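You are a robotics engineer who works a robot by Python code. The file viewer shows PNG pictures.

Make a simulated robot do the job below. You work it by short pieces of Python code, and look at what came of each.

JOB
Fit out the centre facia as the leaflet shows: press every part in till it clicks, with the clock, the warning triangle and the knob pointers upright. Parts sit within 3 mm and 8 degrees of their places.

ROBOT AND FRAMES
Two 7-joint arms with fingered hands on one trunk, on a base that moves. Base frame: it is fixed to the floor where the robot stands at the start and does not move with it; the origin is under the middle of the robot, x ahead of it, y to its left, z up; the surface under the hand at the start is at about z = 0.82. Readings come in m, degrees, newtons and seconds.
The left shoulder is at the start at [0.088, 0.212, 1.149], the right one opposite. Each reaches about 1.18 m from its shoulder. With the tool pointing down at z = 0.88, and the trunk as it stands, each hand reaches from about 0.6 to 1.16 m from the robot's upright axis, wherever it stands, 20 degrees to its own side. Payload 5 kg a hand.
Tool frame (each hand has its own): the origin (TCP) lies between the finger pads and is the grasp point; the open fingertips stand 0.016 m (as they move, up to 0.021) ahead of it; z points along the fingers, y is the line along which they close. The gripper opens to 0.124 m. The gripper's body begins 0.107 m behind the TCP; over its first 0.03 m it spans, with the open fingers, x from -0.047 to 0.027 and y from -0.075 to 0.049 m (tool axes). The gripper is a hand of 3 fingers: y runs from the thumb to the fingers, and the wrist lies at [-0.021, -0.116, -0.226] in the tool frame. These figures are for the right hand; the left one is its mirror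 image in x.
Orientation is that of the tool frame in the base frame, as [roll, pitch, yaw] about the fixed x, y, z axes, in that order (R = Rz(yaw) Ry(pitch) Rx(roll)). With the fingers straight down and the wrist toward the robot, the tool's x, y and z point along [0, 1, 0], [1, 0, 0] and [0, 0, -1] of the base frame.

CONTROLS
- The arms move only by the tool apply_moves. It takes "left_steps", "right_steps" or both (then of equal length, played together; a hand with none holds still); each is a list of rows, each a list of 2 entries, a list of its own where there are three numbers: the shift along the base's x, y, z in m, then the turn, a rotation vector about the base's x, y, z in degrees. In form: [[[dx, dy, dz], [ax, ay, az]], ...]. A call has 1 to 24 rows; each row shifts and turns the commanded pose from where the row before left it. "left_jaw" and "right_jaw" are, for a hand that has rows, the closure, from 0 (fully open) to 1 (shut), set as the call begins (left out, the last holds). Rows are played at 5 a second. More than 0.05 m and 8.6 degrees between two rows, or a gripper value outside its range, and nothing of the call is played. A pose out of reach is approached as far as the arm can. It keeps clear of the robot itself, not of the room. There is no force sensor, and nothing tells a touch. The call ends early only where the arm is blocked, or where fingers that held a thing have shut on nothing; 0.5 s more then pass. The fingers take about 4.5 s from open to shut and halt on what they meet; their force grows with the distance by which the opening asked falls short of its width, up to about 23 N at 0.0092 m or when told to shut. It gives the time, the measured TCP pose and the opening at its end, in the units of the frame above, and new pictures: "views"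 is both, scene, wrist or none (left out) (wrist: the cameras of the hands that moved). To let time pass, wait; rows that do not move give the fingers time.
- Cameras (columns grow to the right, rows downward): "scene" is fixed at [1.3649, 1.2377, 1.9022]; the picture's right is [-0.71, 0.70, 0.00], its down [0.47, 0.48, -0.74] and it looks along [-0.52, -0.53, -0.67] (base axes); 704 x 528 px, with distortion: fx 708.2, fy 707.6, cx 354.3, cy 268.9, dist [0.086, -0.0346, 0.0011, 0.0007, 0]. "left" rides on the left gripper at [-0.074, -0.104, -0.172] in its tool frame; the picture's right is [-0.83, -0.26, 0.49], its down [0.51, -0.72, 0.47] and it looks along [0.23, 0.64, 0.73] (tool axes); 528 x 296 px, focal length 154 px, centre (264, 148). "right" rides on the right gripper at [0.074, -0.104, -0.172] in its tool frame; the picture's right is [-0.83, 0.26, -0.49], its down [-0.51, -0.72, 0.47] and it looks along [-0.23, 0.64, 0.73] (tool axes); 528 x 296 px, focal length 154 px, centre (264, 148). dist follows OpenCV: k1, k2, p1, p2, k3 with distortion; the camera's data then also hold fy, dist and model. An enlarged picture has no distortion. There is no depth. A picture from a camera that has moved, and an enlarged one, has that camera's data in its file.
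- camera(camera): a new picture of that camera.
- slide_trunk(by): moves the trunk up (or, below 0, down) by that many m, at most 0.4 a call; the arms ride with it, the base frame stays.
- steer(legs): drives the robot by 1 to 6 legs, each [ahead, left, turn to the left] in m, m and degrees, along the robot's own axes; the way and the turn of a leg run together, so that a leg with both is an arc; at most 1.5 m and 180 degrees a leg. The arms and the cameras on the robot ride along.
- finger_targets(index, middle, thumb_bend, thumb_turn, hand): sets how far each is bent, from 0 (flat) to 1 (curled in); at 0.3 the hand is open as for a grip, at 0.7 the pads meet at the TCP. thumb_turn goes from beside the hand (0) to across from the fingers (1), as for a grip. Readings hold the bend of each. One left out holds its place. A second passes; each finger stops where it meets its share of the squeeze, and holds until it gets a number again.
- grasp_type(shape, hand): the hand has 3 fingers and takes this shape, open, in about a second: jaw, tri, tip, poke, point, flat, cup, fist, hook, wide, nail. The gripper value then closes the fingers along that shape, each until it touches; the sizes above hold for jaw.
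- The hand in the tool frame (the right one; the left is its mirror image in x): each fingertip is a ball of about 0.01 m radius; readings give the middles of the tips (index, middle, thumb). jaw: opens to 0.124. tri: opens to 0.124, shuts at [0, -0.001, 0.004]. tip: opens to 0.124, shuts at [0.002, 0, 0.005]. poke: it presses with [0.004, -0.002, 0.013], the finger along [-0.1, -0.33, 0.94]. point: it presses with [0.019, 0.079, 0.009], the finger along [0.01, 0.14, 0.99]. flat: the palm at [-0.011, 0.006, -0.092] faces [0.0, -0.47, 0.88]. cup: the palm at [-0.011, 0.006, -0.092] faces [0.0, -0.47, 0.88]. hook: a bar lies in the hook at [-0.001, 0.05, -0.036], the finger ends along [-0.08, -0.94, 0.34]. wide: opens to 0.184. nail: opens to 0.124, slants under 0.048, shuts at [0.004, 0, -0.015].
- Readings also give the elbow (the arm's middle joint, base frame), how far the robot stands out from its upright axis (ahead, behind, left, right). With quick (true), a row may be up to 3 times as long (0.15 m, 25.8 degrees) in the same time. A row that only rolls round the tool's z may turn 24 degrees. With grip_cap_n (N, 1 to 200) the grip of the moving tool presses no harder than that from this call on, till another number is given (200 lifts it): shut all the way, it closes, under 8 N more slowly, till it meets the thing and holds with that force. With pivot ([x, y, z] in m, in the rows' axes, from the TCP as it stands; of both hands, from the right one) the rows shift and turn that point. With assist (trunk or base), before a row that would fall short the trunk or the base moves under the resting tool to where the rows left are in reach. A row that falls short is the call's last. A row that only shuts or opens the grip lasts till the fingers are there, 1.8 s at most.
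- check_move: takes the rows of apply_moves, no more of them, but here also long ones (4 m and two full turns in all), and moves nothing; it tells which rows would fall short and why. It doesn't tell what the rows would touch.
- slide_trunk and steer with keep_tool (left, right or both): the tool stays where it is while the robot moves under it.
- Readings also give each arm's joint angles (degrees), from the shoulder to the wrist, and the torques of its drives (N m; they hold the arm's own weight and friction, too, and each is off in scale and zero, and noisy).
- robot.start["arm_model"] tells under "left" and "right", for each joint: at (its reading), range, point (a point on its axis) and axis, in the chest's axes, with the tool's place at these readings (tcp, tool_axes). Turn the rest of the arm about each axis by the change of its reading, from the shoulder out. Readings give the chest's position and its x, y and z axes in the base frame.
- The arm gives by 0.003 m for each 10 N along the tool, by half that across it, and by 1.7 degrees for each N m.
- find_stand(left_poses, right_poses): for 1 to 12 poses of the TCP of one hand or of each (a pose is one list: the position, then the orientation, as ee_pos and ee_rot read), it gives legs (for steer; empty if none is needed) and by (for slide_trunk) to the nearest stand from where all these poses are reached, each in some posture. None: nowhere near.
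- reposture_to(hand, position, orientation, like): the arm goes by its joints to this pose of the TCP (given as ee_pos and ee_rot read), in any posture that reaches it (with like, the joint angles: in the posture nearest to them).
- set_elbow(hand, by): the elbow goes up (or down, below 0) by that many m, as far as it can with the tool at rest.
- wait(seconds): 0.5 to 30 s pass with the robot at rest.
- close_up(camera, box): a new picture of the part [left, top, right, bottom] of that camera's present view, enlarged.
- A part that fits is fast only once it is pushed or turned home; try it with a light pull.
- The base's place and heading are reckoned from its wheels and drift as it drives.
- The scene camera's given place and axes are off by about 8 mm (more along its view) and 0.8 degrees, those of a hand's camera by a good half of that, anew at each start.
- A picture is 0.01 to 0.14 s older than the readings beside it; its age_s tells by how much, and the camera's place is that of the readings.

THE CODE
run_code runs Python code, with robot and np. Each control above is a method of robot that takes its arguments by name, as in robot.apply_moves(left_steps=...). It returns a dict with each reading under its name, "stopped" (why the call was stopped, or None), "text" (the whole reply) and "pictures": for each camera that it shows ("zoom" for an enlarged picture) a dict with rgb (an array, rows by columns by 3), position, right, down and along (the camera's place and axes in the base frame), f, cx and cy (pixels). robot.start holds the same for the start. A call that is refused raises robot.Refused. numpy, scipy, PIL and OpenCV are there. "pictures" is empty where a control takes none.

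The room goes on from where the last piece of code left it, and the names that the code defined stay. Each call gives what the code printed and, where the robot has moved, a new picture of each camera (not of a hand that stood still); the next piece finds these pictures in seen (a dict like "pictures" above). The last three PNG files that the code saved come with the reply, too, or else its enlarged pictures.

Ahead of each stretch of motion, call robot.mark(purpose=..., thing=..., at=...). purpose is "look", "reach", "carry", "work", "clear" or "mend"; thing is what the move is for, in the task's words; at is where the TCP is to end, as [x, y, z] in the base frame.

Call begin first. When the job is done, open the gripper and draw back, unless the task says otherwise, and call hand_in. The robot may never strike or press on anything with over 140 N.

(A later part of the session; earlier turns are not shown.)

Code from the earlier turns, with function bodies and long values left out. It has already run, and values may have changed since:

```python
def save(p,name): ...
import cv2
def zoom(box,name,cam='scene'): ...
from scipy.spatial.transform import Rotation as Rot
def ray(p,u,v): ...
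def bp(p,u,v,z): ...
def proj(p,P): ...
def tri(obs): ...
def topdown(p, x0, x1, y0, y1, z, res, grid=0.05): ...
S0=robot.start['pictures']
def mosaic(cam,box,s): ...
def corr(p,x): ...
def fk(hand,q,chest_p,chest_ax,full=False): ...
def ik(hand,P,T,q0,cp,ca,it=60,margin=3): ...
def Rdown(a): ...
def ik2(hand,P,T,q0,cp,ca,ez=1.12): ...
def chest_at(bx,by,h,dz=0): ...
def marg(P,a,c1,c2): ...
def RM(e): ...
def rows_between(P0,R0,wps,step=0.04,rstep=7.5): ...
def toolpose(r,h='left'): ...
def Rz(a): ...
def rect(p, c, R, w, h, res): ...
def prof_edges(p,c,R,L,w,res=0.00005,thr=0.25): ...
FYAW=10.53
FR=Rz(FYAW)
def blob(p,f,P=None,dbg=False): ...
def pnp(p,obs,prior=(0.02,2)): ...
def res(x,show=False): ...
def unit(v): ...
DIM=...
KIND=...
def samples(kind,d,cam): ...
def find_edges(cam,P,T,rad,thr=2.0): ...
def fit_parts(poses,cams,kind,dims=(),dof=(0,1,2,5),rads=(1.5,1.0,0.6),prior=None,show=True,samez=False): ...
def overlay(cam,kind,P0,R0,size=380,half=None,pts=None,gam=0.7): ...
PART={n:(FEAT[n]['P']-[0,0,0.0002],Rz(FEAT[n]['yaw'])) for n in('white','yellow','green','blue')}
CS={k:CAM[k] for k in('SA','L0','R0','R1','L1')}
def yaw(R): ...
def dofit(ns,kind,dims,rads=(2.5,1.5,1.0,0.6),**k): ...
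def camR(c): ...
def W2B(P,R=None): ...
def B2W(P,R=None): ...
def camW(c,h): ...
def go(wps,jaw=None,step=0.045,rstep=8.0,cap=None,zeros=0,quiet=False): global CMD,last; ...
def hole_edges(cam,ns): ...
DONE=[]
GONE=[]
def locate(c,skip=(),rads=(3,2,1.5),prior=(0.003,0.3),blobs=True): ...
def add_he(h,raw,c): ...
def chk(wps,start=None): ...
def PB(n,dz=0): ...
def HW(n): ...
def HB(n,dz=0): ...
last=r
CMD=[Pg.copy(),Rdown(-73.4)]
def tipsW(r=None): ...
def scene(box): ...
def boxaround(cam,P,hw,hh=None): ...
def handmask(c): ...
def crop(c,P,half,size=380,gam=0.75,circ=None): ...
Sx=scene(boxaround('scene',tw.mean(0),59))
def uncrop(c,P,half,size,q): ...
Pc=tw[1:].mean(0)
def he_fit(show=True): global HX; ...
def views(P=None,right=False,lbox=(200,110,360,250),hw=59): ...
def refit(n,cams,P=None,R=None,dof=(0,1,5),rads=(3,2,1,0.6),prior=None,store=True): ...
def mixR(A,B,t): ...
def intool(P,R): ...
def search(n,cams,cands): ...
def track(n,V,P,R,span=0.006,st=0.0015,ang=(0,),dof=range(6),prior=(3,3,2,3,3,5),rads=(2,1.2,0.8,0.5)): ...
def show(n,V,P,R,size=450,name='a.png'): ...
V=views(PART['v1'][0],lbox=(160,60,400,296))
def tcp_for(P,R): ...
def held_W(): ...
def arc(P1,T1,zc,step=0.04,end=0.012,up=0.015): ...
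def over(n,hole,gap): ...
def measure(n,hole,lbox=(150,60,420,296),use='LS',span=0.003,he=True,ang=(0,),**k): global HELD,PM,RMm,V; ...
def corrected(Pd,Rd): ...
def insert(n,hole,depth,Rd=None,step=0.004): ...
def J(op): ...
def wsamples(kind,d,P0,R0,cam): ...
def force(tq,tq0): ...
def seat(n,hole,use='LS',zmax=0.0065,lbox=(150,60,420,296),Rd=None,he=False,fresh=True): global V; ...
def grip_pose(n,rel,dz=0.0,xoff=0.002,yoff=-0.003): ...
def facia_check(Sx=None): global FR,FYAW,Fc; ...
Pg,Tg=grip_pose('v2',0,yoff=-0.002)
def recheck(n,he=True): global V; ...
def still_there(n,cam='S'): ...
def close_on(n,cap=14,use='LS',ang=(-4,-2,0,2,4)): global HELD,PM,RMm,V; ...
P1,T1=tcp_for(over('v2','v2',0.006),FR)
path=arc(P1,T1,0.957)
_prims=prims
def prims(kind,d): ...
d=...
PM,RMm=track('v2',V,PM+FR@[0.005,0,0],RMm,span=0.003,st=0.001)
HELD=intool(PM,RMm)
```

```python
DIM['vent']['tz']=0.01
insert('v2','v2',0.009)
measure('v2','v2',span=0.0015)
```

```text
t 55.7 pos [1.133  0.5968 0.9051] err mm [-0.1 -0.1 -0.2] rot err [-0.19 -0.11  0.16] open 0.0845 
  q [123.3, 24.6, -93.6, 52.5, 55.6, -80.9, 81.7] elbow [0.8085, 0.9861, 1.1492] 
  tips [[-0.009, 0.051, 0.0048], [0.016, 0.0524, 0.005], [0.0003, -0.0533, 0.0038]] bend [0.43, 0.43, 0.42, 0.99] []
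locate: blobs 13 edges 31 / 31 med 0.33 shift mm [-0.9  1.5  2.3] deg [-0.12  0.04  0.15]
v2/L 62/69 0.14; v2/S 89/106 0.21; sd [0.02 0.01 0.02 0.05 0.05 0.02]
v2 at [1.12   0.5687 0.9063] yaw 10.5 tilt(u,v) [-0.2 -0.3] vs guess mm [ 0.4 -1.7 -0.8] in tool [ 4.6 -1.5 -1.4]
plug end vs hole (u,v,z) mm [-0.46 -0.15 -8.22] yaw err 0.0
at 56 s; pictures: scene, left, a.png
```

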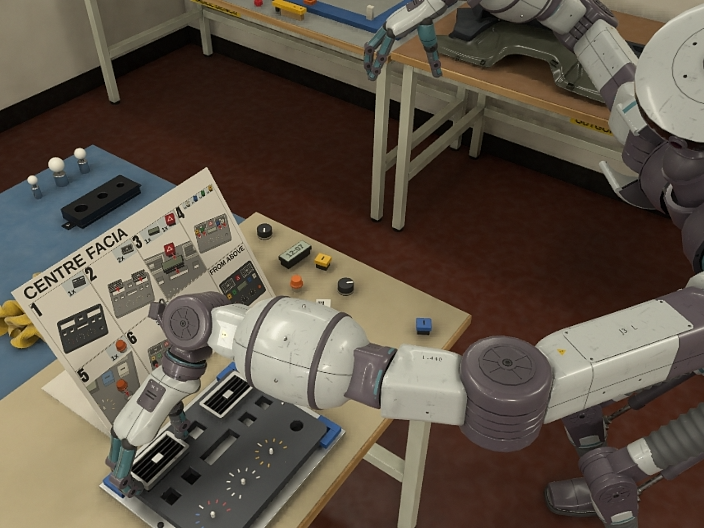

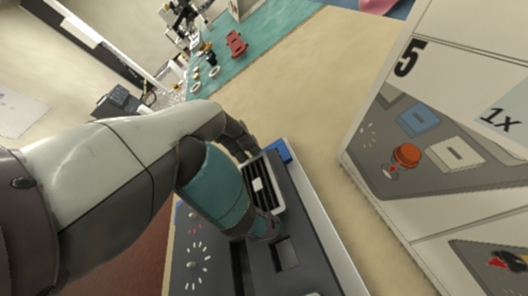

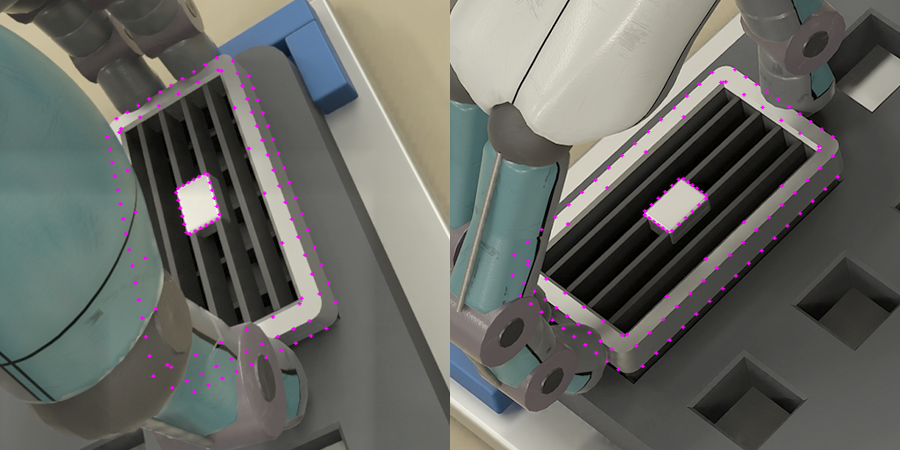

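```python
def top_z(n,hole):
    d=DIM[KIND[n]]; t=d['tf'] if n=='light' else d['H'] if n[0]=='k' else d['t']; return HB(hole)[2]+t*0.987e-3
ztop=top_z('v2','v2'); Tp=CMD[1]; Pp=CMD[0].copy()
robot.mark(purpose='work',thing='second air vent',at=[*Pp[:2],ztop+0.0128])
go([],jaw=J(0.098),zeros=1,quiet=True)
go([(np.r_[Pp[:2],ztop+0.019],Tp,0.02)],quiet=True)
seat('v2','v2',use='S')
go([],jaw=J(0.062),zeros=1)
go([(np.r_[Pp[:2],ztop+0.0128-0.005],Tp,0.003)])
seat('v2','v2')
```

```text
v2/S 105/117 0.15; sd [0.11 0.3  0.45 0.07 0.08 0.05]
v2 seat (u,v,z) mm [-0.76 -0.34  0.52] yaw err -0.1 tilt [ 0.1 -0.1]
t 59.2 pos [1.132  0.5962 0.9209] err mm [-1.1 -0.7  0.9] rot err [0.06 0.14 0.06] open 0.0594 
  q [124.7, 24.3, -94.8, 51.9, 57.4, -81.4, 80.9] elbow [0.8047, 0.9819, 1.1596] 
  tips [[-0.0091, 0.04, 0.0053], [0.0158, 0.0396, 0.0042], [0.001, -0.0399, 0.0037]] bend [0.51, 0.5, 0.51, 1.0] []
t 60.2 pos [1.1322 0.5965 0.9162] err mm [-0.9 -0.4  7.4] rot err [-0.04 -0.39  0.16] open 0.0606 
  q [124.2, 24.4, -94.7, 52.2, 56.6, -81.0, 81.6] elbow [0.8065, 0.9856, 1.1566] 
  tips [[-0.0091, 0.04, 0.0053], [0.0158, 0.0396, 0.0042], [-0.0003, -0.0405, 0.0038]] bend [0.5, 0.5, 0.51, 1.0] []
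locate: blobs 12 edges 34 / 34 med 0.28 shift mm [1.4 0.8 0.7] deg [-0.07  0.07  0.09]
v2/L 58/68 0.31; v2/S 84/93 0.18; sd [0.02 0.01 0.02 0.05 0.05 0.03]
v2 seat (u,v,z) mm [-0.05  0.28  0.15] yaw err 0.0 tilt [ 0.  -0.2]
at 60 s; pictures: scene, left, a.png
```

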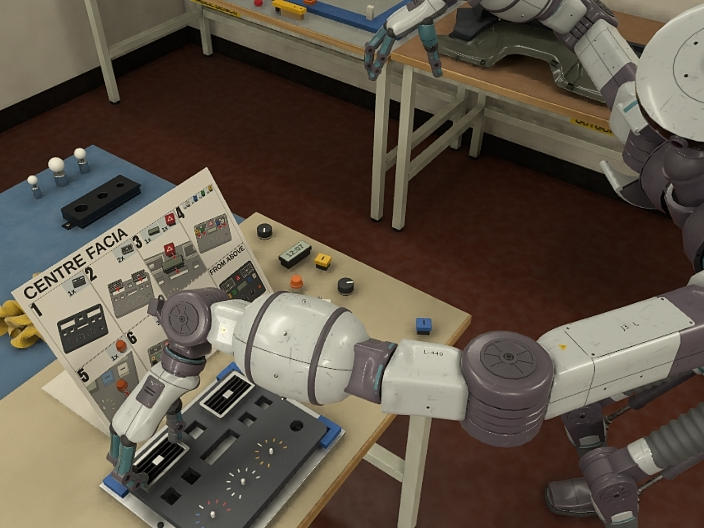

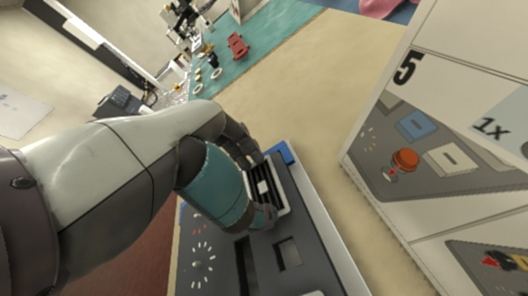

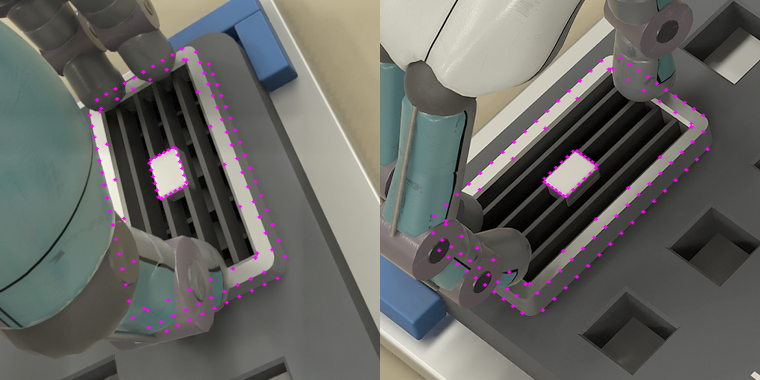

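```python
def pull(n,hole,op,dz=0.003,Pxy=None,use='LS',Rd=None,cap=2.5):
    ztop=top_z(n,hole); Tp=CMD[1]; Pq=CMD[0][:2].copy() if Pxy is None else Pxy[:2]
    robot.mark(purpose='work',thing=NAME[n]+' (light pull)',at=[*Pq,ztop+dz+0.003])
    go([(np.r_[CMD[0][:2],ztop+0.017],Tp,0.012),(np.r_[Pq,ztop+0.017],Tp,0.012)],quiet=True)
    go([],jaw=J(op),zeros=1,quiet=True)
    go([(np.r_[Pq,ztop+dz],Tp,0.008)])
    go([],jaw=1.0,cap=cap,zeros=1)
    go([(np.r_[Pq,ztop+dz+0.003],Tp,0.0015)])
    seat(n,hole,use=use,Rd=Rd)
NAME={'v1':'air vent','v2':'second air vent','clock':'clock','tri':'warning triangle','white':'white switch','blue':'blue switch','green':'green switch','yellow':'yellow switch','light':'orange lighter plug','kA':'knob','kB':'knob','kC':'knob'}
pull('v2','v2',0.100,dz=0.004)
```

```text
t 63.0 pos [1.133  0.5971 0.9055] err mm [-0.1  0.2  0.5] rot err [ 0.08  0.04 -0.04] open 0.1007 
  q [123.5, 24.2, -94.2, 51.7, 56.4, -80.8, 81.2] elbow [0.8083, 0.9824, 1.1513] 
  tips [[-0.0089, 0.0589, 0.0047], [0.016, 0.0609, 0.005], [0.0, -0.061, 0.0041]] bend [0.38, 0.38, 0.38, 0.99] []
t 64.3 pos [1.1327 0.5971 0.9051] err mm [-0.4  0.2  0.1] rot err [ 0.06  0.14 -0.04] open 0.0855 
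  q [123.5, 24.2, -94.2, 51.7, 56.4, -80.8, 81.2] elbow [0.809, 0.9833, 1.1523] 
  tips [[-0.009, 0.0519, 0.0049], [0.0159, 0.053, 0.0039], [-0.0007, -0.0549, 0.0028]] bend [0.42, 0.42, 0.42, 0.99] []
t 65.2 pos [1.1331 0.5964 0.9088] err mm [-0.  -0.5  0.8] rot err [ 0.06  0.14 -0.04] open 0.0827 
  q [123.6, 24.2, -94.1, 51.6, 56.5, -80.9, 81.0] elbow [0.8062, 0.9839, 1.151] 
  tips [[-0.0088, 0.0508, 0.0047], [0.0163, 0.0522, 0.0042], [0.0001, -0.0527, 0.0025]] bend [0.43, 0.43, 0.43, 0.99] []
locate: blobs 12 edges 30 / 31 med 0.26 shift mm [0.3 0.3 1.5] deg [-0.24 -0.    0.15]
v2/L 71/74 0.13; v2/S 97/109 0.22; sd [0.02 0.01 0.02 0.06 0.05 0.02]
v2 seat (u,v,z) mm [-0.01  0.19  0.16] yaw err -0.0 tilt [-0.1 -0.2]
at 65 s; pictures: scene, left, a.png
```

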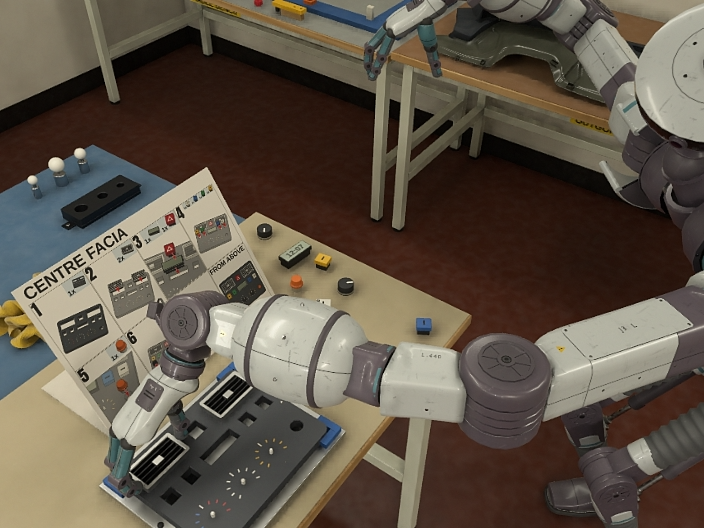

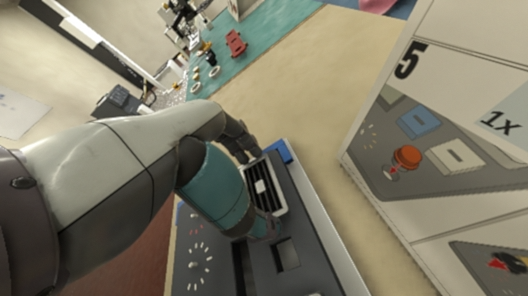

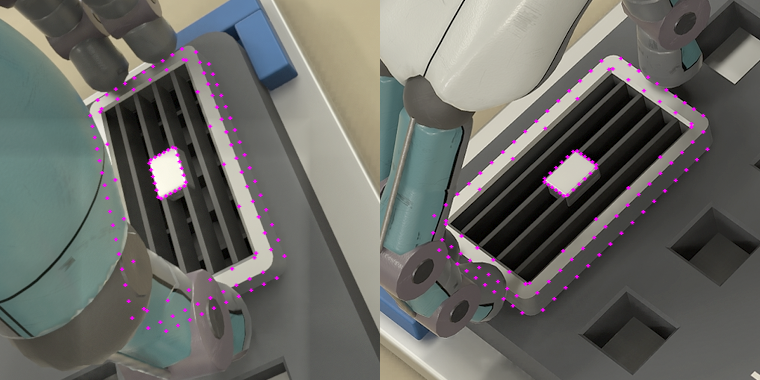

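```python
DONE.append('v2')
LF0=np.array([0.7257,0.3834,0.866]);LFu=np.array([1.1419,0.4625,0.866])-LF0;LFv=np.array([0.7524,0.2345,1.1293])-LF0
def leafdist(PBs):
    out=[]
    for Pb in PBs:
        P=B2W(Pb)-LF0; a=np.clip(P@LFu/(LFu@LFu),0,1);b=np.clip(P@LFv/(LFv@LFv),0,1); out.append(np.linalg.norm(P-a*LFu-b*LFv)-0.004)
    return np.array(out)
def spheres(op):
    y=op/2+0.01
    return np.array([[-.009,y,.003,.013],[.016,y,.003,.013],[0,-y,.003,.013],[-.01,y+.012,-.02,.015],[.019,y+.012,-.02,.015],[-.012,y*.55+.038,-.048,.017],[.022,y*.55+.038,-.048,.017],[-.012,.035,-.1,.018],[.026,.035,-.1,.018],
      [.01,.01,-.12,.04],[.01,-.04,-.135,.045],[.02,-.083,-.18,.05],[.021,-.116,-.226,.075],[-.074,-.104,-.185,.03],[0,-.045,-.09,.027],[0,-y-.008,-.025,.017]])
def clearance(path,op):
    S=spheres(op); d=np.array([leafdist(P+S[:,:3]@T.T)-S[:,3] for P,T,*_ in path]); i=np.unravel_index(d.argmin(),d.shape); return round(d.min(),3),i
def arc(P1,T1,zc,step=0.04,end=0.012,up=0.015,via=None):
    P0,T0=CMD; P1=np.array(P1); t=np.linspace(0,1,400)
    sm=lambda x:(lambda y:y*y*(3-2*y))(np.clip(x,0,1))
    h=sm((t-0.10)/0.78); z=np.where(t<0.5,P0[2]+(zc-P0[2])*np.sin(np.clip(t/0.28,0,1)*np.pi/2),P1[2]+(zc-P1[2])*np.sin(np.clip((1-t)/0.30,0,1)*np.pi/2))
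    Cn=(P0+P1)/2 if via is None else np.r_[via[:2],0]; H=h[:,None]
    Q=(1-H)**2*P0+2*H*(1-H)*Cn+H*H*P1;Q[:,2]=z; ang=np.degrees(np.linalg.norm(Rot.from_matrix(T1@T0.T).as_rotvec()))
    ds=np.linalg.norm(np.diff(Q,axis=0),axis=1); sl=np.cumsum(ds); lim=np.minimum(step,np.minimum(up+0.4*sl,end*0.8+0.3*(sl[-1]-sl)))
    cost=np.r_[0,np.cumsum(np.maximum(ds/lim,np.diff(h)*ang/7.5))]; n=int(np.ceil(cost[-1])); ti=np.interp(np.linspace(0,cost[-1],n+1)[1:],cost,t)
    return [(np.array([np.interp(x,t,Q[:,k]) for k in range(3)]),mixR(T0,T1,np.interp(x,t,h))) for x in ti]
def plan_ok(path,op):
    rows=rows_between(*CMD,path if len(path)<=24 else path[1::2]+path[-1:],0.2,30); txt=robot.check_move(left_steps=rows)['text'].split('\n')[0]; cl=clearance(path,op); print(len(path),txt,'leaflet clearance',cl); return txt.startswith('every') and cl[0]>0.008
Pg,Tg=grip_pose('clock',0,xoff=0.0035,yoff=-0.002)
path=arc(Pg+[0,0,0.03],Tg,0.95,step=0.044,end=0.02,up=0.008,via=[0.62,0.56]); print(plan_ok(path+[(Pg,Tg)],0.09))
```

```text
20 every row is in reach leaflet clearance (0.028, (19, 6))
True
at 65 s; pictures: scene
```

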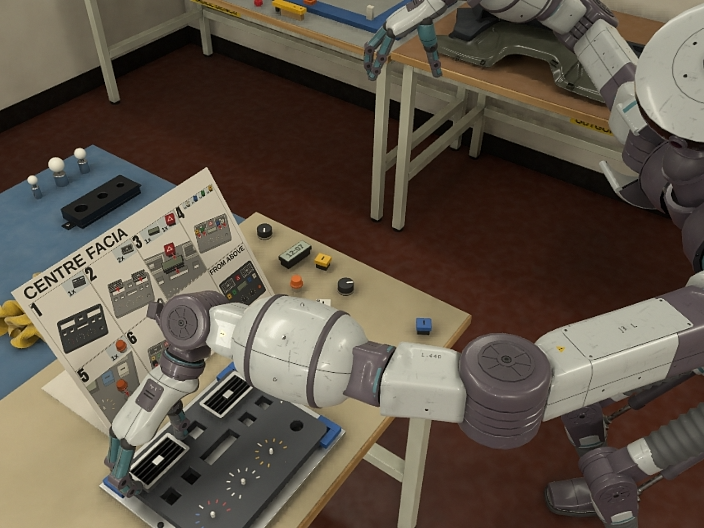

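```python
robot.mark(purpose='reach',thing='clock',at=Pg.tolist())
go(path,jaw=J(0.092),cap=14)
facia_check(); recheck('clock')
```

```text
t 69.5 pos [0.636  0.3409 0.9172] err mm [-2.  -0.4 -0.8] rot err [-0.21  0.08  0.01] open 0.0892 
  q [127.2, -7.1, -97.1, 67.7, 64.2, -102.3, 116.9] elbow [0.6574, 0.7703, 1.183] 
  tips [[-0.0094, 0.0554, 0.0053], [0.016, 0.0557, 0.004], [-0.0007, -0.0559, 0.003]] bend [0.41, 0.4, 0.42, 0.99] []
facia shift mm/deg [ 0.4   0.29 -0.11] 25
locate: blobs 3 edges 365 / 381 med 0.25 shift mm [-0.8 -0.9 -0.4] deg [ 0.22 -0.09  0.02]
clock/L 70/71 0.13; clock/S 101/105 0.11; sd [0.02 0.01 0.03]
clock [0.615  0.3171 0.8871] 4.9 moved mm [0. 0. 0.] deg [0. 0. 0.]
in tool [ 4.2  0.2 28.9]
at 69 s; pictures: scene, left, a.png
```

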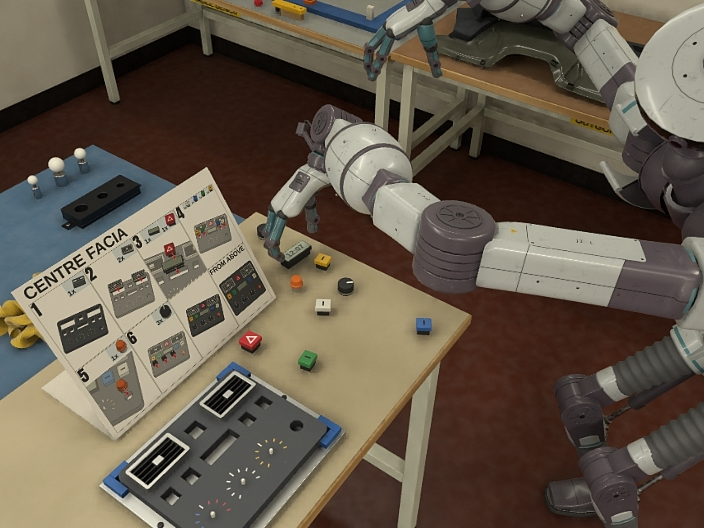

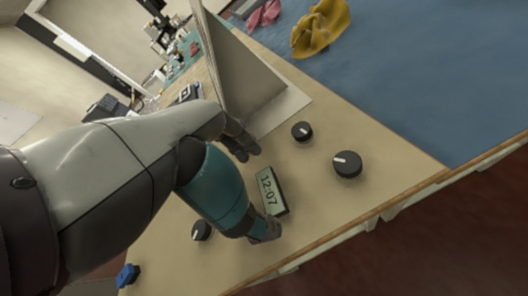

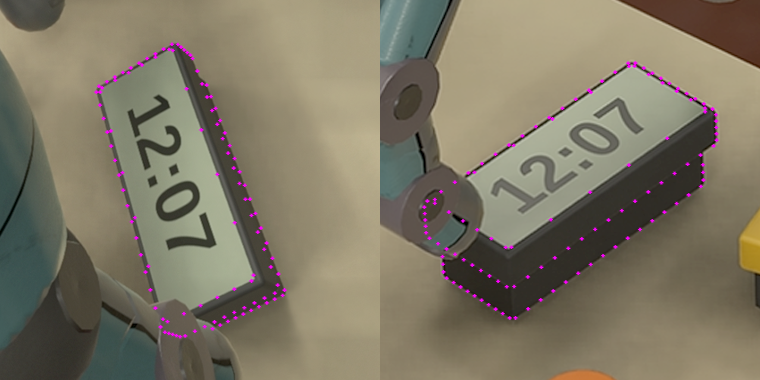

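```python
he_fit(4)
Pg,Tg=grip_pose('clock',0,xoff=0.0035,yoff=-0.002)
go([(Pg,Tg,0.011)])
if still_there('clock'): close_on('clock')
```

```text
{'left': [1.03, -1.75, 5.51, 0.31, 0.39, -0.05], 'right': [-6.37, -0.69, 6.92, 0.16, 0.14, 0.15], 'z': 0.93, 'tilt': [-0.03, 0.05], 's': -12.64, 'ep': [[0.21, -1.29, 0.02], [14.11, 28.65, 0.91]]}
[[-0.41 -0.08 -0.38 -0.08  0.03  0.1 ]
 [ 0.33 -0.14  0.43  0.16  0.26 -0.01]
 [-0.47  1.35  2.2  -0.12  0.05  0.14]
 [-0.33 -0.39 -0.16  0.19 -0.07  0.02]]
t 70.4 pos [0.6372 0.3424 0.8884] err mm [-0.9  0.7  0.1] rot err [-0.1  -0.01  0.1 ] open 0.0892 
  q [125.0, -7.0, -97.9, 67.6, 62.5, -101.2, 117.7] elbow [0.6595, 0.7694, 1.1591] 
  tips [[-0.0094, 0.0554, 0.0053], [0.016, 0.0557, 0.004], [-0.0007, -0.0559, 0.003]] bend [0.41, 0.4, 0.42, 0.99] []
still there? 98 0.02
t 72.0 pos [0.6369 0.3424 0.8886] err mm [-1.2  0.7  0.3] rot err [-0.31  0.07  0.  ] open 0.0684 
  q [125.0, -7.0, -97.8, 67.6, 62.5, -101.2, 117.7] elbow [0.6595, 0.7694, 1.1591] 
  tips [[-0.0082, 0.0434, 0.0046], [0.0156, 0.0446, 0.0048], [-0.0005, -0.0451, 0.0039]] bend [0.48, 0.48, 0.48, 1.0] []
locate: blobs 4 edges 328 / 371 med 0.29 shift mm [ 1.9  1.3 -1.3] deg [ 0.01 -0.    0.09]
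clock/L 37/40 0.12; clock/S 78/82 0.13; sd [0.04 0.02 0.02 0.08 0.06 0.04]
clock at [0.6166 0.3172 0.8871] yaw 4.5 tilt(u,v) [-0.1 -0. ] vs guess mm [1.6 0.1 0. ] in tool [2.7 0.7 0.2]
at 72 s; pictures: scene, left, a.png
```

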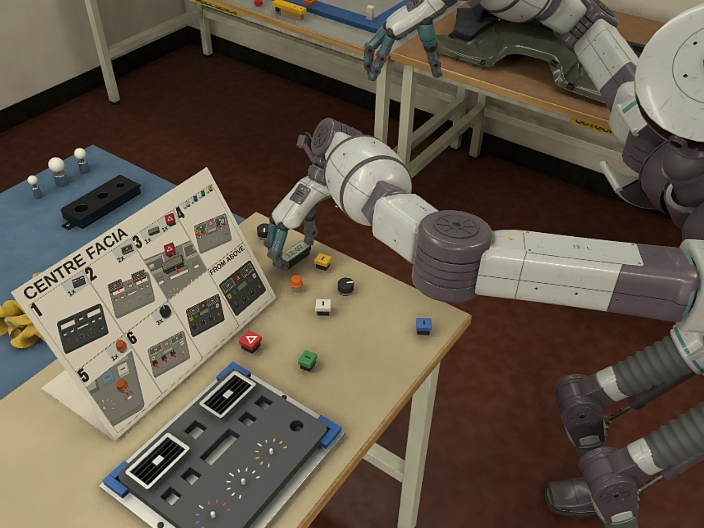

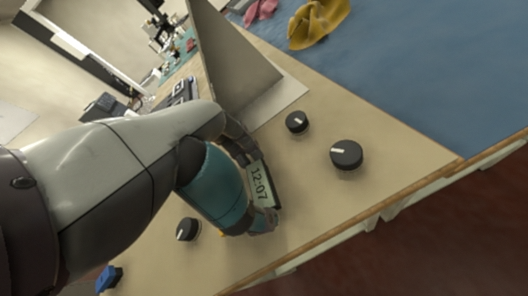

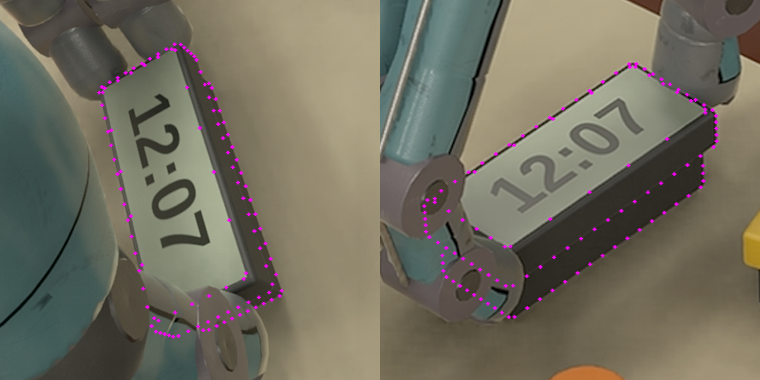

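```python
P1,T1=tcp_for(over('clock','clock',0.006),FR); path=arc(P1,T1,0.955,step=0.044,via=[0.62,0.58])
if plan_ok(path,0.07):
    robot.mark(purpose='carry',thing='clock',at=(P1-[0,0,0.015]).tolist())
    go(path); measure('clock','clock')
```

```text
18 every row is in reach leaflet clearance (0.035, (0, 6))
t 76.0 pos [1.0406 0.6382 0.919 ] err mm [-0.8  0.5 -1.7] rot err [0.11 0.08 0.13] open 0.0677 
  q [134.5, 33.2, -109.5, 78.1, 65.2, -83.1, 98.8] elbow [0.8207, 1.0612, 1.2174] 
  tips [[-0.0082, 0.0434, 0.0046], [0.0161, 0.0443, 0.0045], [0.002, -0.0446, 0.0036]] bend [0.48, 0.48, 0.49, 1.0] []
locate: blobs 4 edges 201 / 223 med 0.27 shift mm [-0.   1.5 -1.6] deg [ 0.03 -0.11 -0.04]
clock/L 23/31 0.40; clock/S 76/82 0.17; sd [0.03 0.02 0.03 0.1  0.07 0.04]
clock at [1.0275 0.6087 0.9168] yaw 9.7 tilt(u,v) [ 0.2 -0.6] vs guess mm [-2.7 -3.1 -0.1] in tool [ 1.4 -1.6  1.6]
plug end vs hole (u,v,z) mm [-3.39 -0.19  2.8 ] yaw err -0.7
at 76 s; pictures: scene, left, a.png
```

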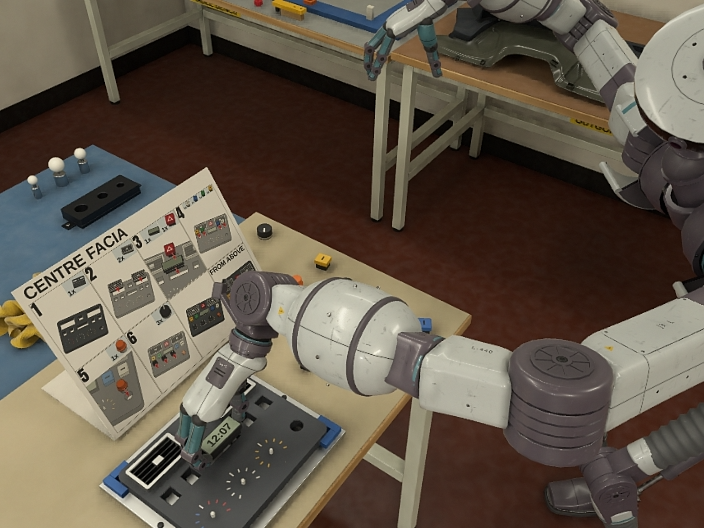

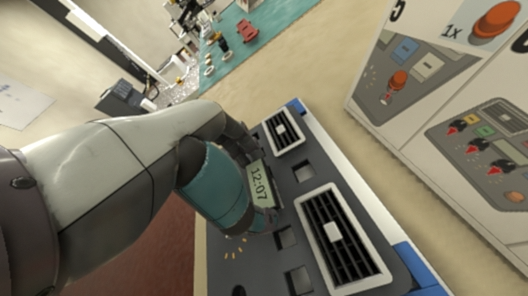

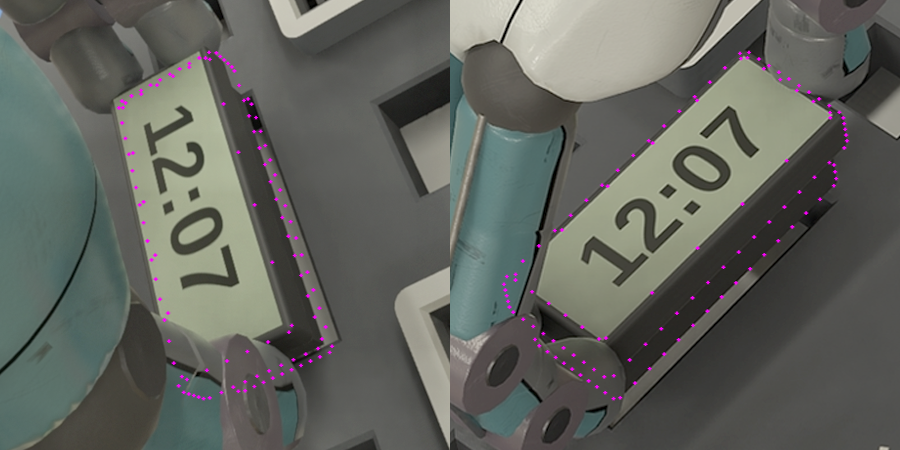

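```python
def track(n,V,P,R,span=0.003,st=0.001,ang=(0,),dof=range(6),prior=(3,3,2,3,3,5),rads=(1.2,0.8,0.5,0.4),zspan=0.002):
    g=np.arange(-span,span+1e-6,st); gz=np.arange(-zspan,zspan+1e-6,0.001)
    P1,R1=search(n,V,[(P+[dx,dy,dz],R) for dx in g for dy in g for dz in gz])
    g=(-0.001,-0.0005,0,0.0005,0.001)
    if len(ang)>1: P1,R1=search(n,V,[(P1+[dx,dy,0],Rz(a)@R) for dx in g for dy in g for a in ang])
    ps,_,M=fit_parts({n:(P1,R1)},V,KIND[n],dof=tuple(dof),rads=rads,prior=prior); P2,R2=ps[n]
    print(n,'at',P2.round(4),'yaw',round(yaw(R2),1),'tilt(u,v)',np.degrees(FR.T@R2[:,2])[:2].round(1),'vs guess mm',((P2-P)*1e3).round(1),'in tool',(intool(P2,R2)[0]*1e3).round(1))
    return P2,R2
# camera in the tool frame (nominal), averaged
raw=V['L']['raw']; Pt,Rt=toolpose(last); CT=(Rt.T@(raw['position']-Pt),Rt.T@camR(raw)); print(CT[0])
def intool(P,R):
    c=V['L']; Q=camR(c); pc=Q.T@(P-c['position'])*(1+HX['s']*1e-3); Rc=Q.T@R
    Qc=CT[1]@Rot.from_rotvec(np.radians(HX['left'][3:])).as_matrix()
    return CT[0]+CT[1]@HX['left'][:3]*1e-3+Qc@pc,Qc@Rc
def report(n,hole):
    tip=PM-RMm[:,2]*DIM[KIND[n]]['H']*1e-3
    print('plug end vs hole (u,v,z) mm',(FR.T@(tip-HW(hole))*1e3).round(2),'yaw err',round((yaw(RMm)-FYAW+90)%180-90,2))
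PM,RMm=track('clock',V,PM+[0.001,0.001,0.001],RMm,zspan=0.003); HELD=intool(PM,RMm); show('clock',V,PM,RMm); report('clock','clock')
```

```text
[-0.07359127 -0.10509709 -0.17319627]
clock/L 34/36 0.17; clock/S 76/80 0.14; sd [0.02 0.02 0.03 0.08 0.06 0.04]
clock at [1.0282 0.61   0.9188] yaw 9.9 tilt(u,v) [-0.  -0.4] vs guess mm [-0.3  0.3  1. ] in tool [ 1.5 -1.3 -1.7]
plug end vs hole (u,v,z) mm [-2.4   0.86  4.8 ] yaw err -0.55
at 76 s; pictures: a.png
```

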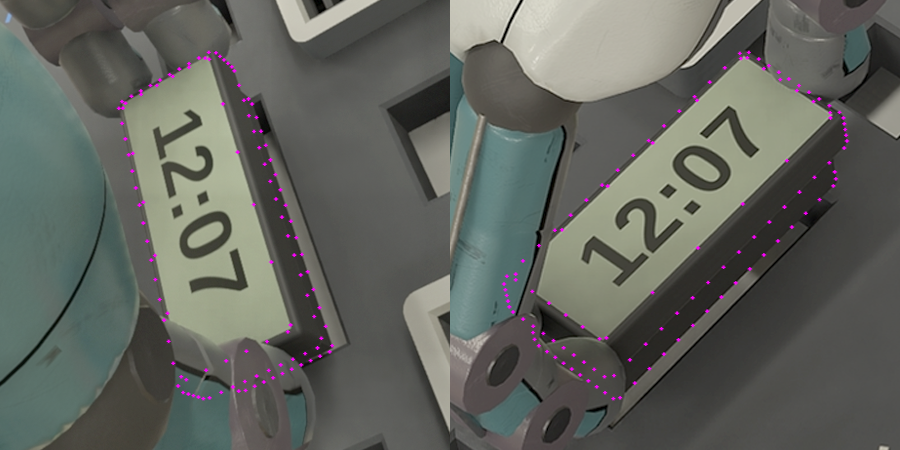

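```python
Pt0,Rt0=toolpose(robot.start); CT=(np.array([-0.0736,-0.1041,-0.1723]),np.diag([-1,1,1])@(RM(robot.start['right_ee_rot']).T@camR(S0['right']))@np.diag([-1,1,1]))
print(np.degrees(Rot.from_matrix(CT[1]@(Rt0.T@camR(S0['left'])).T).as_rotvec()).round(2))
def held_W(c=None):
    if c is None:
        Pt,Rt=toolpose(last); return B2W(Pt+Rt@HELD[0],Rt@HELD[1])
    Qc=CT[1]@Rot.from_rotvec(np.radians(HX['left'][3:])).as_matrix(); Q=camR(c)
    return c['position']+Q@Qc.T@(HELD[0]-CT[0]-CT[1]@HX['left'][:3]*1e-3)/(1+HX['s']*1e-3),Q@Qc.T@HELD[1]
def measure(n,hole,lbox=(150,60,420,296),use='LS',span=0.002,he=True,ang=(0,),**k):
    global HELD,V,PM,RMm
    P,R=held_W(); V=views(P,lbox=lbox); raw=V['L']['raw']; V['L']=locate(V['L'],skip=(n,hole),rads=(5,3,2,1.5))
    if he: add_he('left',raw,V['L']); he_fit(False)
    P,R=held_W(V['L'])
    PM,RMm=track(n,{k_:V[k_] for k_ in use},P,R,span=span,ang=ang,**k); HELD=intool(PM,RMm); show(n,V,PM,RMm,size=400); report(n,hole)
HELD=intool(PM,RMm)
insert('clock','clock',0.009)
measure('clock','clock')
```

```text
[ 0.05 -0.01  0.34]
t 77.2 pos [1.0433 0.6375 0.9071] err mm [-0.6 -0.   0.2] rot err [-0.16 -0.03  0.08] open 0.0676 
  q [133.5, 33.1, -110.0, 77.7, 64.8, -81.7, 100.1] elbow [0.8205, 1.0609, 1.2169] 
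  tips [[-0.0082, 0.0434, 0.0046], [0.0161, 0.0443, 0.0045], [0.002, -0.0446, 0.0036]] bend [0.48, 0.48, 0.49, 1.0] []
locate: blobs 4 edges 173 / 191 med 0.27 shift mm [-0.5  1.2  0. ] deg [-0.17 -0.19  0.  ]
clock/L 17/27 0.09; clock/S 57/64 0.43; sd [0.04 0.03 0.05 0.21 0.08 0.04]
clock at [1.031  0.6088 0.905 ] yaw 10.4 tilt(u,v) [-0.1 -6.1] vs guess mm [ 0.5 -0.4 -1.5] in tool [ 1.  -0.2  0.9]
plug end vs hole (u,v,z) mm [ 0.18  1.61 -8.89] yaw err -0.06
at 77 s; pictures: scene, left, a.png
```

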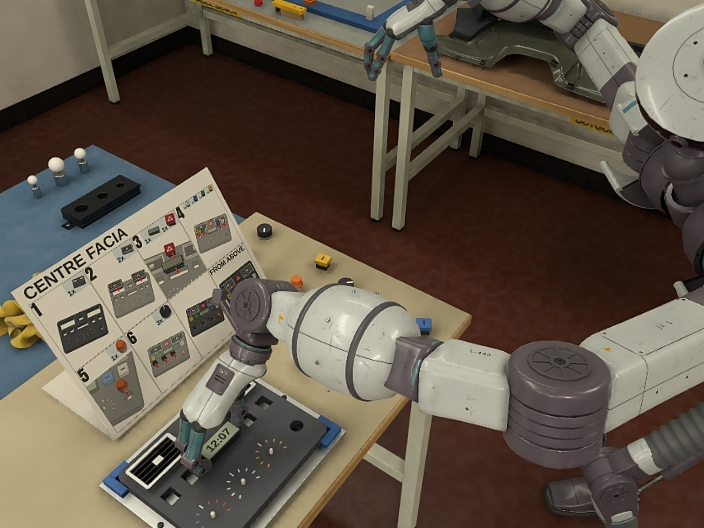

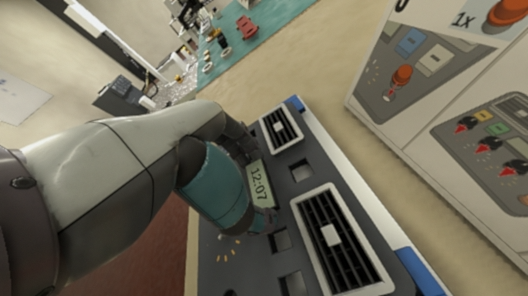

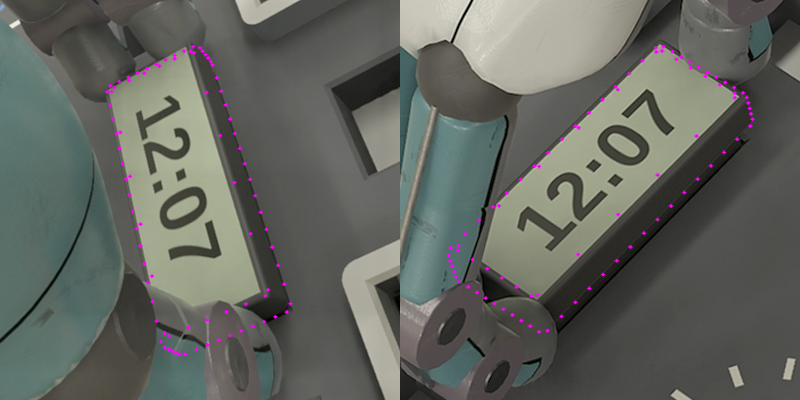

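```python
CT=(CT[0],Rt0.T@camR(S0['left']))
def shift_between(Sa,Sb_,P,R,w,h):
    """vertical drop (mm) of a patch on a part's top between two scene pictures"""
    A=cv2.cvtColor(rect(Sa,P,R,w,h,0.0001)[0],cv2.COLOR_RGB2GRAY).astype(np.float32); B=cv2.cvtColor(rect(Sb_,P,R,w+0.004,h+0.004,0.0001)[0],cv2.COLOR_RGB2GRAY).astype(np.float32)
    m=cv2.matchTemplate(B,A,cv2.TM_CCOEFF_NORMED); _,q,_,(j,i)=cv2.minMaxLoc(m); d=R@[(j-40)*0.1,-(i-40)*0.1,0]
    v=Sa['position']-P; e=v[:2]/v[2]; dz=-(d[:2]@e)/(e@e); print('patch moved: dz %.2f mm, across %.2f, match %.2f'%(dz,(e[0]*d[1]-e[1]*d[0])/np.linalg.norm(e),q))
def release_and_press(n,hole,op_rel,op_press,over_=0.005,Pxy=None,Rd=None,use='LS',zc=0.019):
    global Spre
    ztop=top_z(n,hole); Tp=CMD[1]; Pp=CMD[0][:2].copy(); Pq=Pp if Pxy is None else Pxy[:2]
    robot.mark(purpose='work',thing=NAME[n],at=[*Pq,ztop+0.0135])
    go([],jaw=J(op_rel),zeros=1,quiet=True)
    go([(np.r_[Pp,ztop+zc],Tp,0.02)],quiet=True)
    seat(n,hole,Rd=Rd,use=use); Spre=V['S']
    if PART[n][0][2]-B2W([*Pp,ztop])[2]>0.005: print('stands too high'); return False
    go([(np.r_[Pq,ztop+zc],Tp)] if Pxy is not None else [],jaw=J(op_press),zeros=1,quiet=True)
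    if abs(last['left_opening']-op_press)>0.005: go([],jaw=J(op_press),zeros=1,quiet=True)
    go([(np.r_[Pq,ztop+0.0135-over_],Tp,0.0035)])
    seat(n,hole,Rd=Rd,use=use); return True
release_and_press('clock','clock',0.082,0.044)
shift_between(Spre,V['S'],HW('clock')+FR@[-0.004,0.003,0.0114],FR,0.012,0.009)
```

```text
locate: blobs 4 edges 178 / 201 med 0.29 shift mm [0.2 2.  0.5] deg [-0.09 -0.07 -0.11]
clock/L 48/57 0.26; clock/S 29/56 0.86; sd [0.03 0.02 0.04 0.19 0.1  0.05]
clock seat (u,v,z) mm [ 0.31  0.49 -0.72] yaw err 0.1 tilt [0.2 1. ]
t 81.8 pos [1.0437 0.6369 0.9155] err mm [-0.2 -0.6  5.5] rot err [-0.19 -0.34  0.08] open 0.0424 
  q [133.7, 33.3, -109.4, 77.8, 64.5, -82.3, 99.8] elbow [0.8203, 1.0613, 1.2202] 
  tips [[-0.0083, 0.031, 0.005], [0.0161, 0.0307, 0.0051], [-0.0001, -0.0327, 0.003]] bend [0.56, 0.56, 0.56, 1.0] []
locate: blobs 5 edges 176 / 199 med 0.32 shift mm [-1.   0.1 -1.3] deg [-0.05 -0.15 -0.02]
clock/L 24/24 0.12; clock/S 48/50 0.34; sd [0.03 0.02 0.04 0.18 0.11 0.05]
clock seat (u,v,z) mm [-0.13  0.17 -0.16] yaw err 0.0 tilt [-0.3 -0.2]
patch moved: dz -1.44 mm, across 0.17, match 1.00
at 82 s; pictures: scene, left, a.png
```

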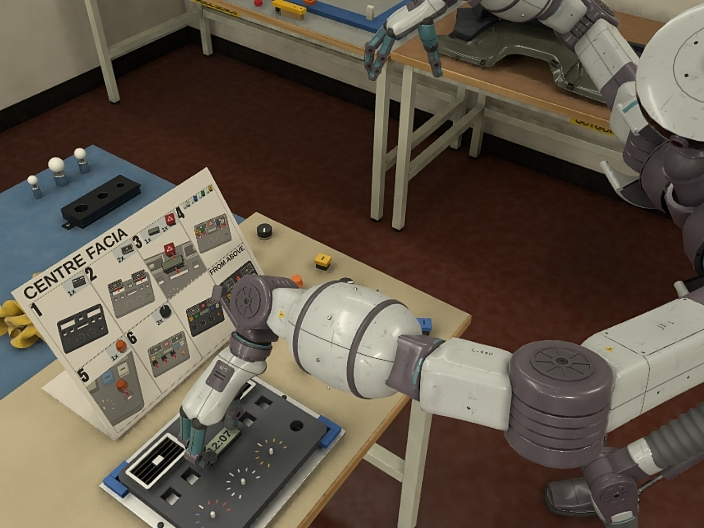

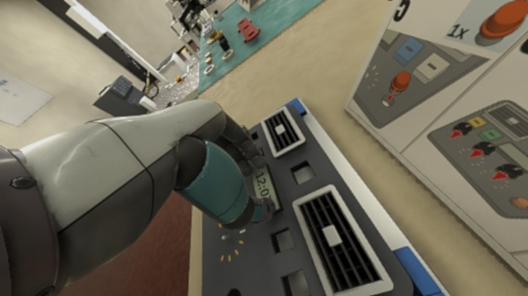

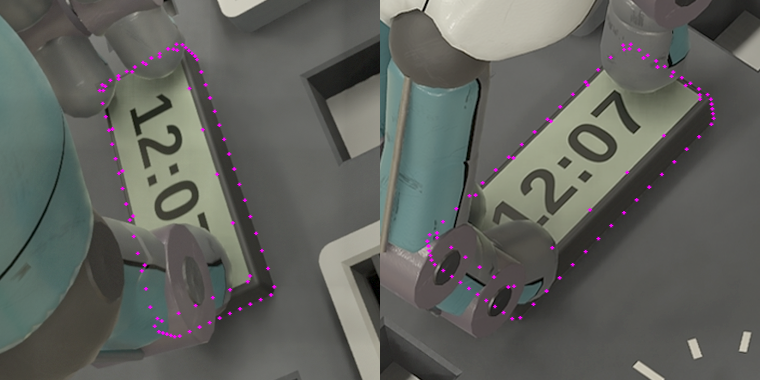

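```python
Spress=V['S']
pull('clock','clock',0.084,dz=0.0035)
shift_between(Spress,V['S'],HW('clock')+FR@[-0.004,0.003,0.0114],FR,0.012,0.009)
```

```text
t 84.5 pos [1.0431 0.6383 0.9053] err mm [-0.8  0.8  0.3] rot err [-0.26 -0.05  0.08] open 0.0826 
  q [133.5, 33.1, -110.1, 77.8, 64.7, -81.6, 100.2] elbow [0.8214, 1.0574, 1.2115] 
  tips [[-0.0085, 0.0508, 0.0054], [0.016, 0.0515, 0.0048], [0.0011, -0.0521, 0.0035]] bend [0.43, 0.43, 0.44, 0.99] []
t 86.0 pos [1.0433 0.6385 0.905 ] err mm [-0.6  1.  -0. ] rot err [-0.26 -0.05  0.08] open 0.071 
  q [133.4, 33.2, -110.1, 77.8, 64.7, -81.6, 100.2] elbow [0.8214, 1.0574, 1.2115] 
  tips [[-0.0089, 0.0447, 0.0049], [0.0167, 0.0445, 0.0049], [0.0003, -0.0468, 0.0037]] bend [0.48, 0.47, 0.47, 1.0] []
t 86.9 pos [1.044  0.6369 0.9065] err mm [ 0.1 -0.6 -1.5] rot err [-0.26 -0.05  0.08] open 0.0701 
  q [133.6, 33.2, -110.0, 77.8, 64.8, -81.7, 100.1] elbow [0.8234, 1.0605, 1.2161] 
  tips [[-0.0089, 0.0447, 0.0049], [0.0165, 0.0442, 0.0058], [0.0003, -0.0468, 0.0037]] bend [0.48, 0.48, 0.47, 1.0] []
locate: blobs 4 edges 169 / 187 med 0.28 shift mm [ 0.4 -0.5 -0.2] deg [-0.05 -0.15 -0.04]
clock/L 29/34 0.14; clock/S 61/65 0.29; sd [0.03 0.02 0.03 0.13 0.08 0.04]
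clock seat (u,v,z) mm [-0.15  0.21 -0.23] yaw err 0.0 tilt [-0.1 -0.1]
patch moved: dz 0.09 mm, across 0.08, match 1.00
at 87 s; pictures: scene, left, a.png
```

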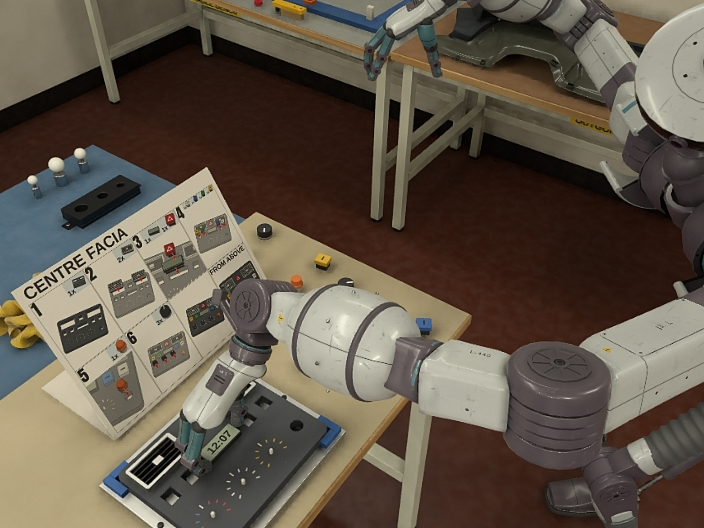

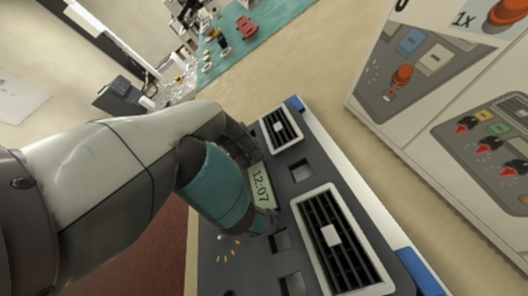

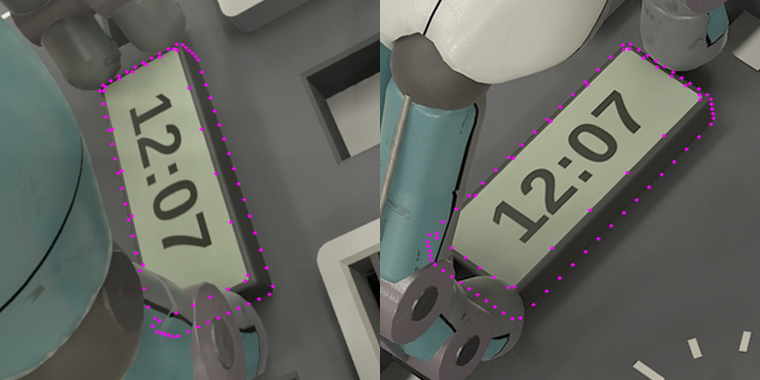

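```python
DONE.append('clock')
for rel in(0,-90):
    Pg,Tg=grip_pose('tri',rel,dz=0.001,xoff=0.0035,yoff=-0.002)
    S_=spheres(0.044); print(rel,((leafdist(Pg+S_[:,:3]@Tg.T)-S_[:,3])*1e3).round(0))
# true joint places of the middle finger, seen in the earlier scene picture at opening 0.079 and now
def tool_pt(c,uv,x,r):
    o,d=ray(c,*uv); Pt,Rt=B2W(*toolpose(r)); o=Rt.T@(o-Pt);d=Rt.T@d; return ((o+d*(x-o[0])/d[0])*1e3).round(1)
r3=dict(left_ee_pos=[0.5773,0.6017,0.9791],left_ee_rot=[-179.9,-0.1,16.6])
for nm,q,x in(('DIP',(63,190),0.028),('PIP',(40,85),0.034),('thumbIP',(463,270),0.013)): print(nm,tool_pt(Sx,uncrop(Sx,Pc,0.08,560,q),x,r3))
```

```text
0 [ 24.  47.  28.  33.  59.  44.  74.  68. 101.  74.  73.  97.  94.  36.  59.  37.]
-90 [  2.   3.  61.   1.   3.   3.   5.  46.  48.  57. 104. 160. 187. 195. 103.  76.]
DIP [ 28.   62.7 -12.7]
PIP [ 34.   68.1 -53.5]
thumbIP [ 13.  -54.8 -25.3]
at 87 s; pictures: none, as the robot has not moved
```

```python
def spheres(op):
    y=op/2+0.01
    return np.array([[-.009,y,.003,.013],[.016,y,.003,.013],[0,-y,.003,.013],[-.01,y+.017,-.011,.015],[.019,y+.017,-.011,.015],[-.012,y*.45+.047,-.05,.017],[.022,y*.45+.047,-.05,.017],[-.012,.035,-.1,.018],[.026,.035,-.1,.018],
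      [.01,.01,-.12,.04],[.01,-.04,-.135,.045],[.02,-.083,-.18,.05],[.021,-.116,-.226,.075],[-.074,-.104,-.185,.03],[0,-.045,-.09,.027],[0,-y-.01,-.025,.017]])
Pg,Tg=grip_pose('tri',0,dz=0.0005,xoff=0.0035,yoff=-0.001)
robot.mark(purpose='reach',thing='warning triangle',at=Pg.tolist())
go([(CMD[0]+[0,0,0.012],CMD[1],0.007)],jaw=J(0.078),cap=14,quiet=True)
path=arc(Pg+[0,0,0.028],Tg,0.945,step=0.04,end=0.02,up=0.012)
if plan_ok(path,0.05):
    go(path,jaw=J(0.048)); facia_check(); recheck('tri')
```

```text
10 every row is in reach leaflet clearance (0.038, (9, 0))
t 90.2 pos [0.8632 0.479  0.9145] err mm [-0.9 -0.5 -2.2] rot err [-0.04 -0.22  0.09] open 0.048 
  q [133.0, 13.1, -107.5, 74.2, 69.9, -94.0, 115.3] elbow [0.7648, 0.9022, 1.2221] 
  tips [[-0.008, 0.0336, 0.0046], [0.016, 0.0329, 0.0049], [-0.0007, -0.0335, 0.0033]] bend [0.55, 0.55, 0.54, 1.0] []
facia shift mm/deg [ 0.29  0.29 -0.11] 25
locate: blobs 2 edges 189 / 197 med 0.17 shift mm [ 1.   0.1 -0.6] deg [ 0.04 -0.1   0.09]
tri/L 43/43 0.08; tri/S 62/66 0.14; sd [0.02 0.02 0.09]
tri [0.8461 0.4532 0.887 ] 15.1 moved mm [-0.  0.  0.] deg [0.  0.  0.1]
in tool [ 4.  -1.2 26.9]
at 90 s; pictures: scene, left, a.png
```

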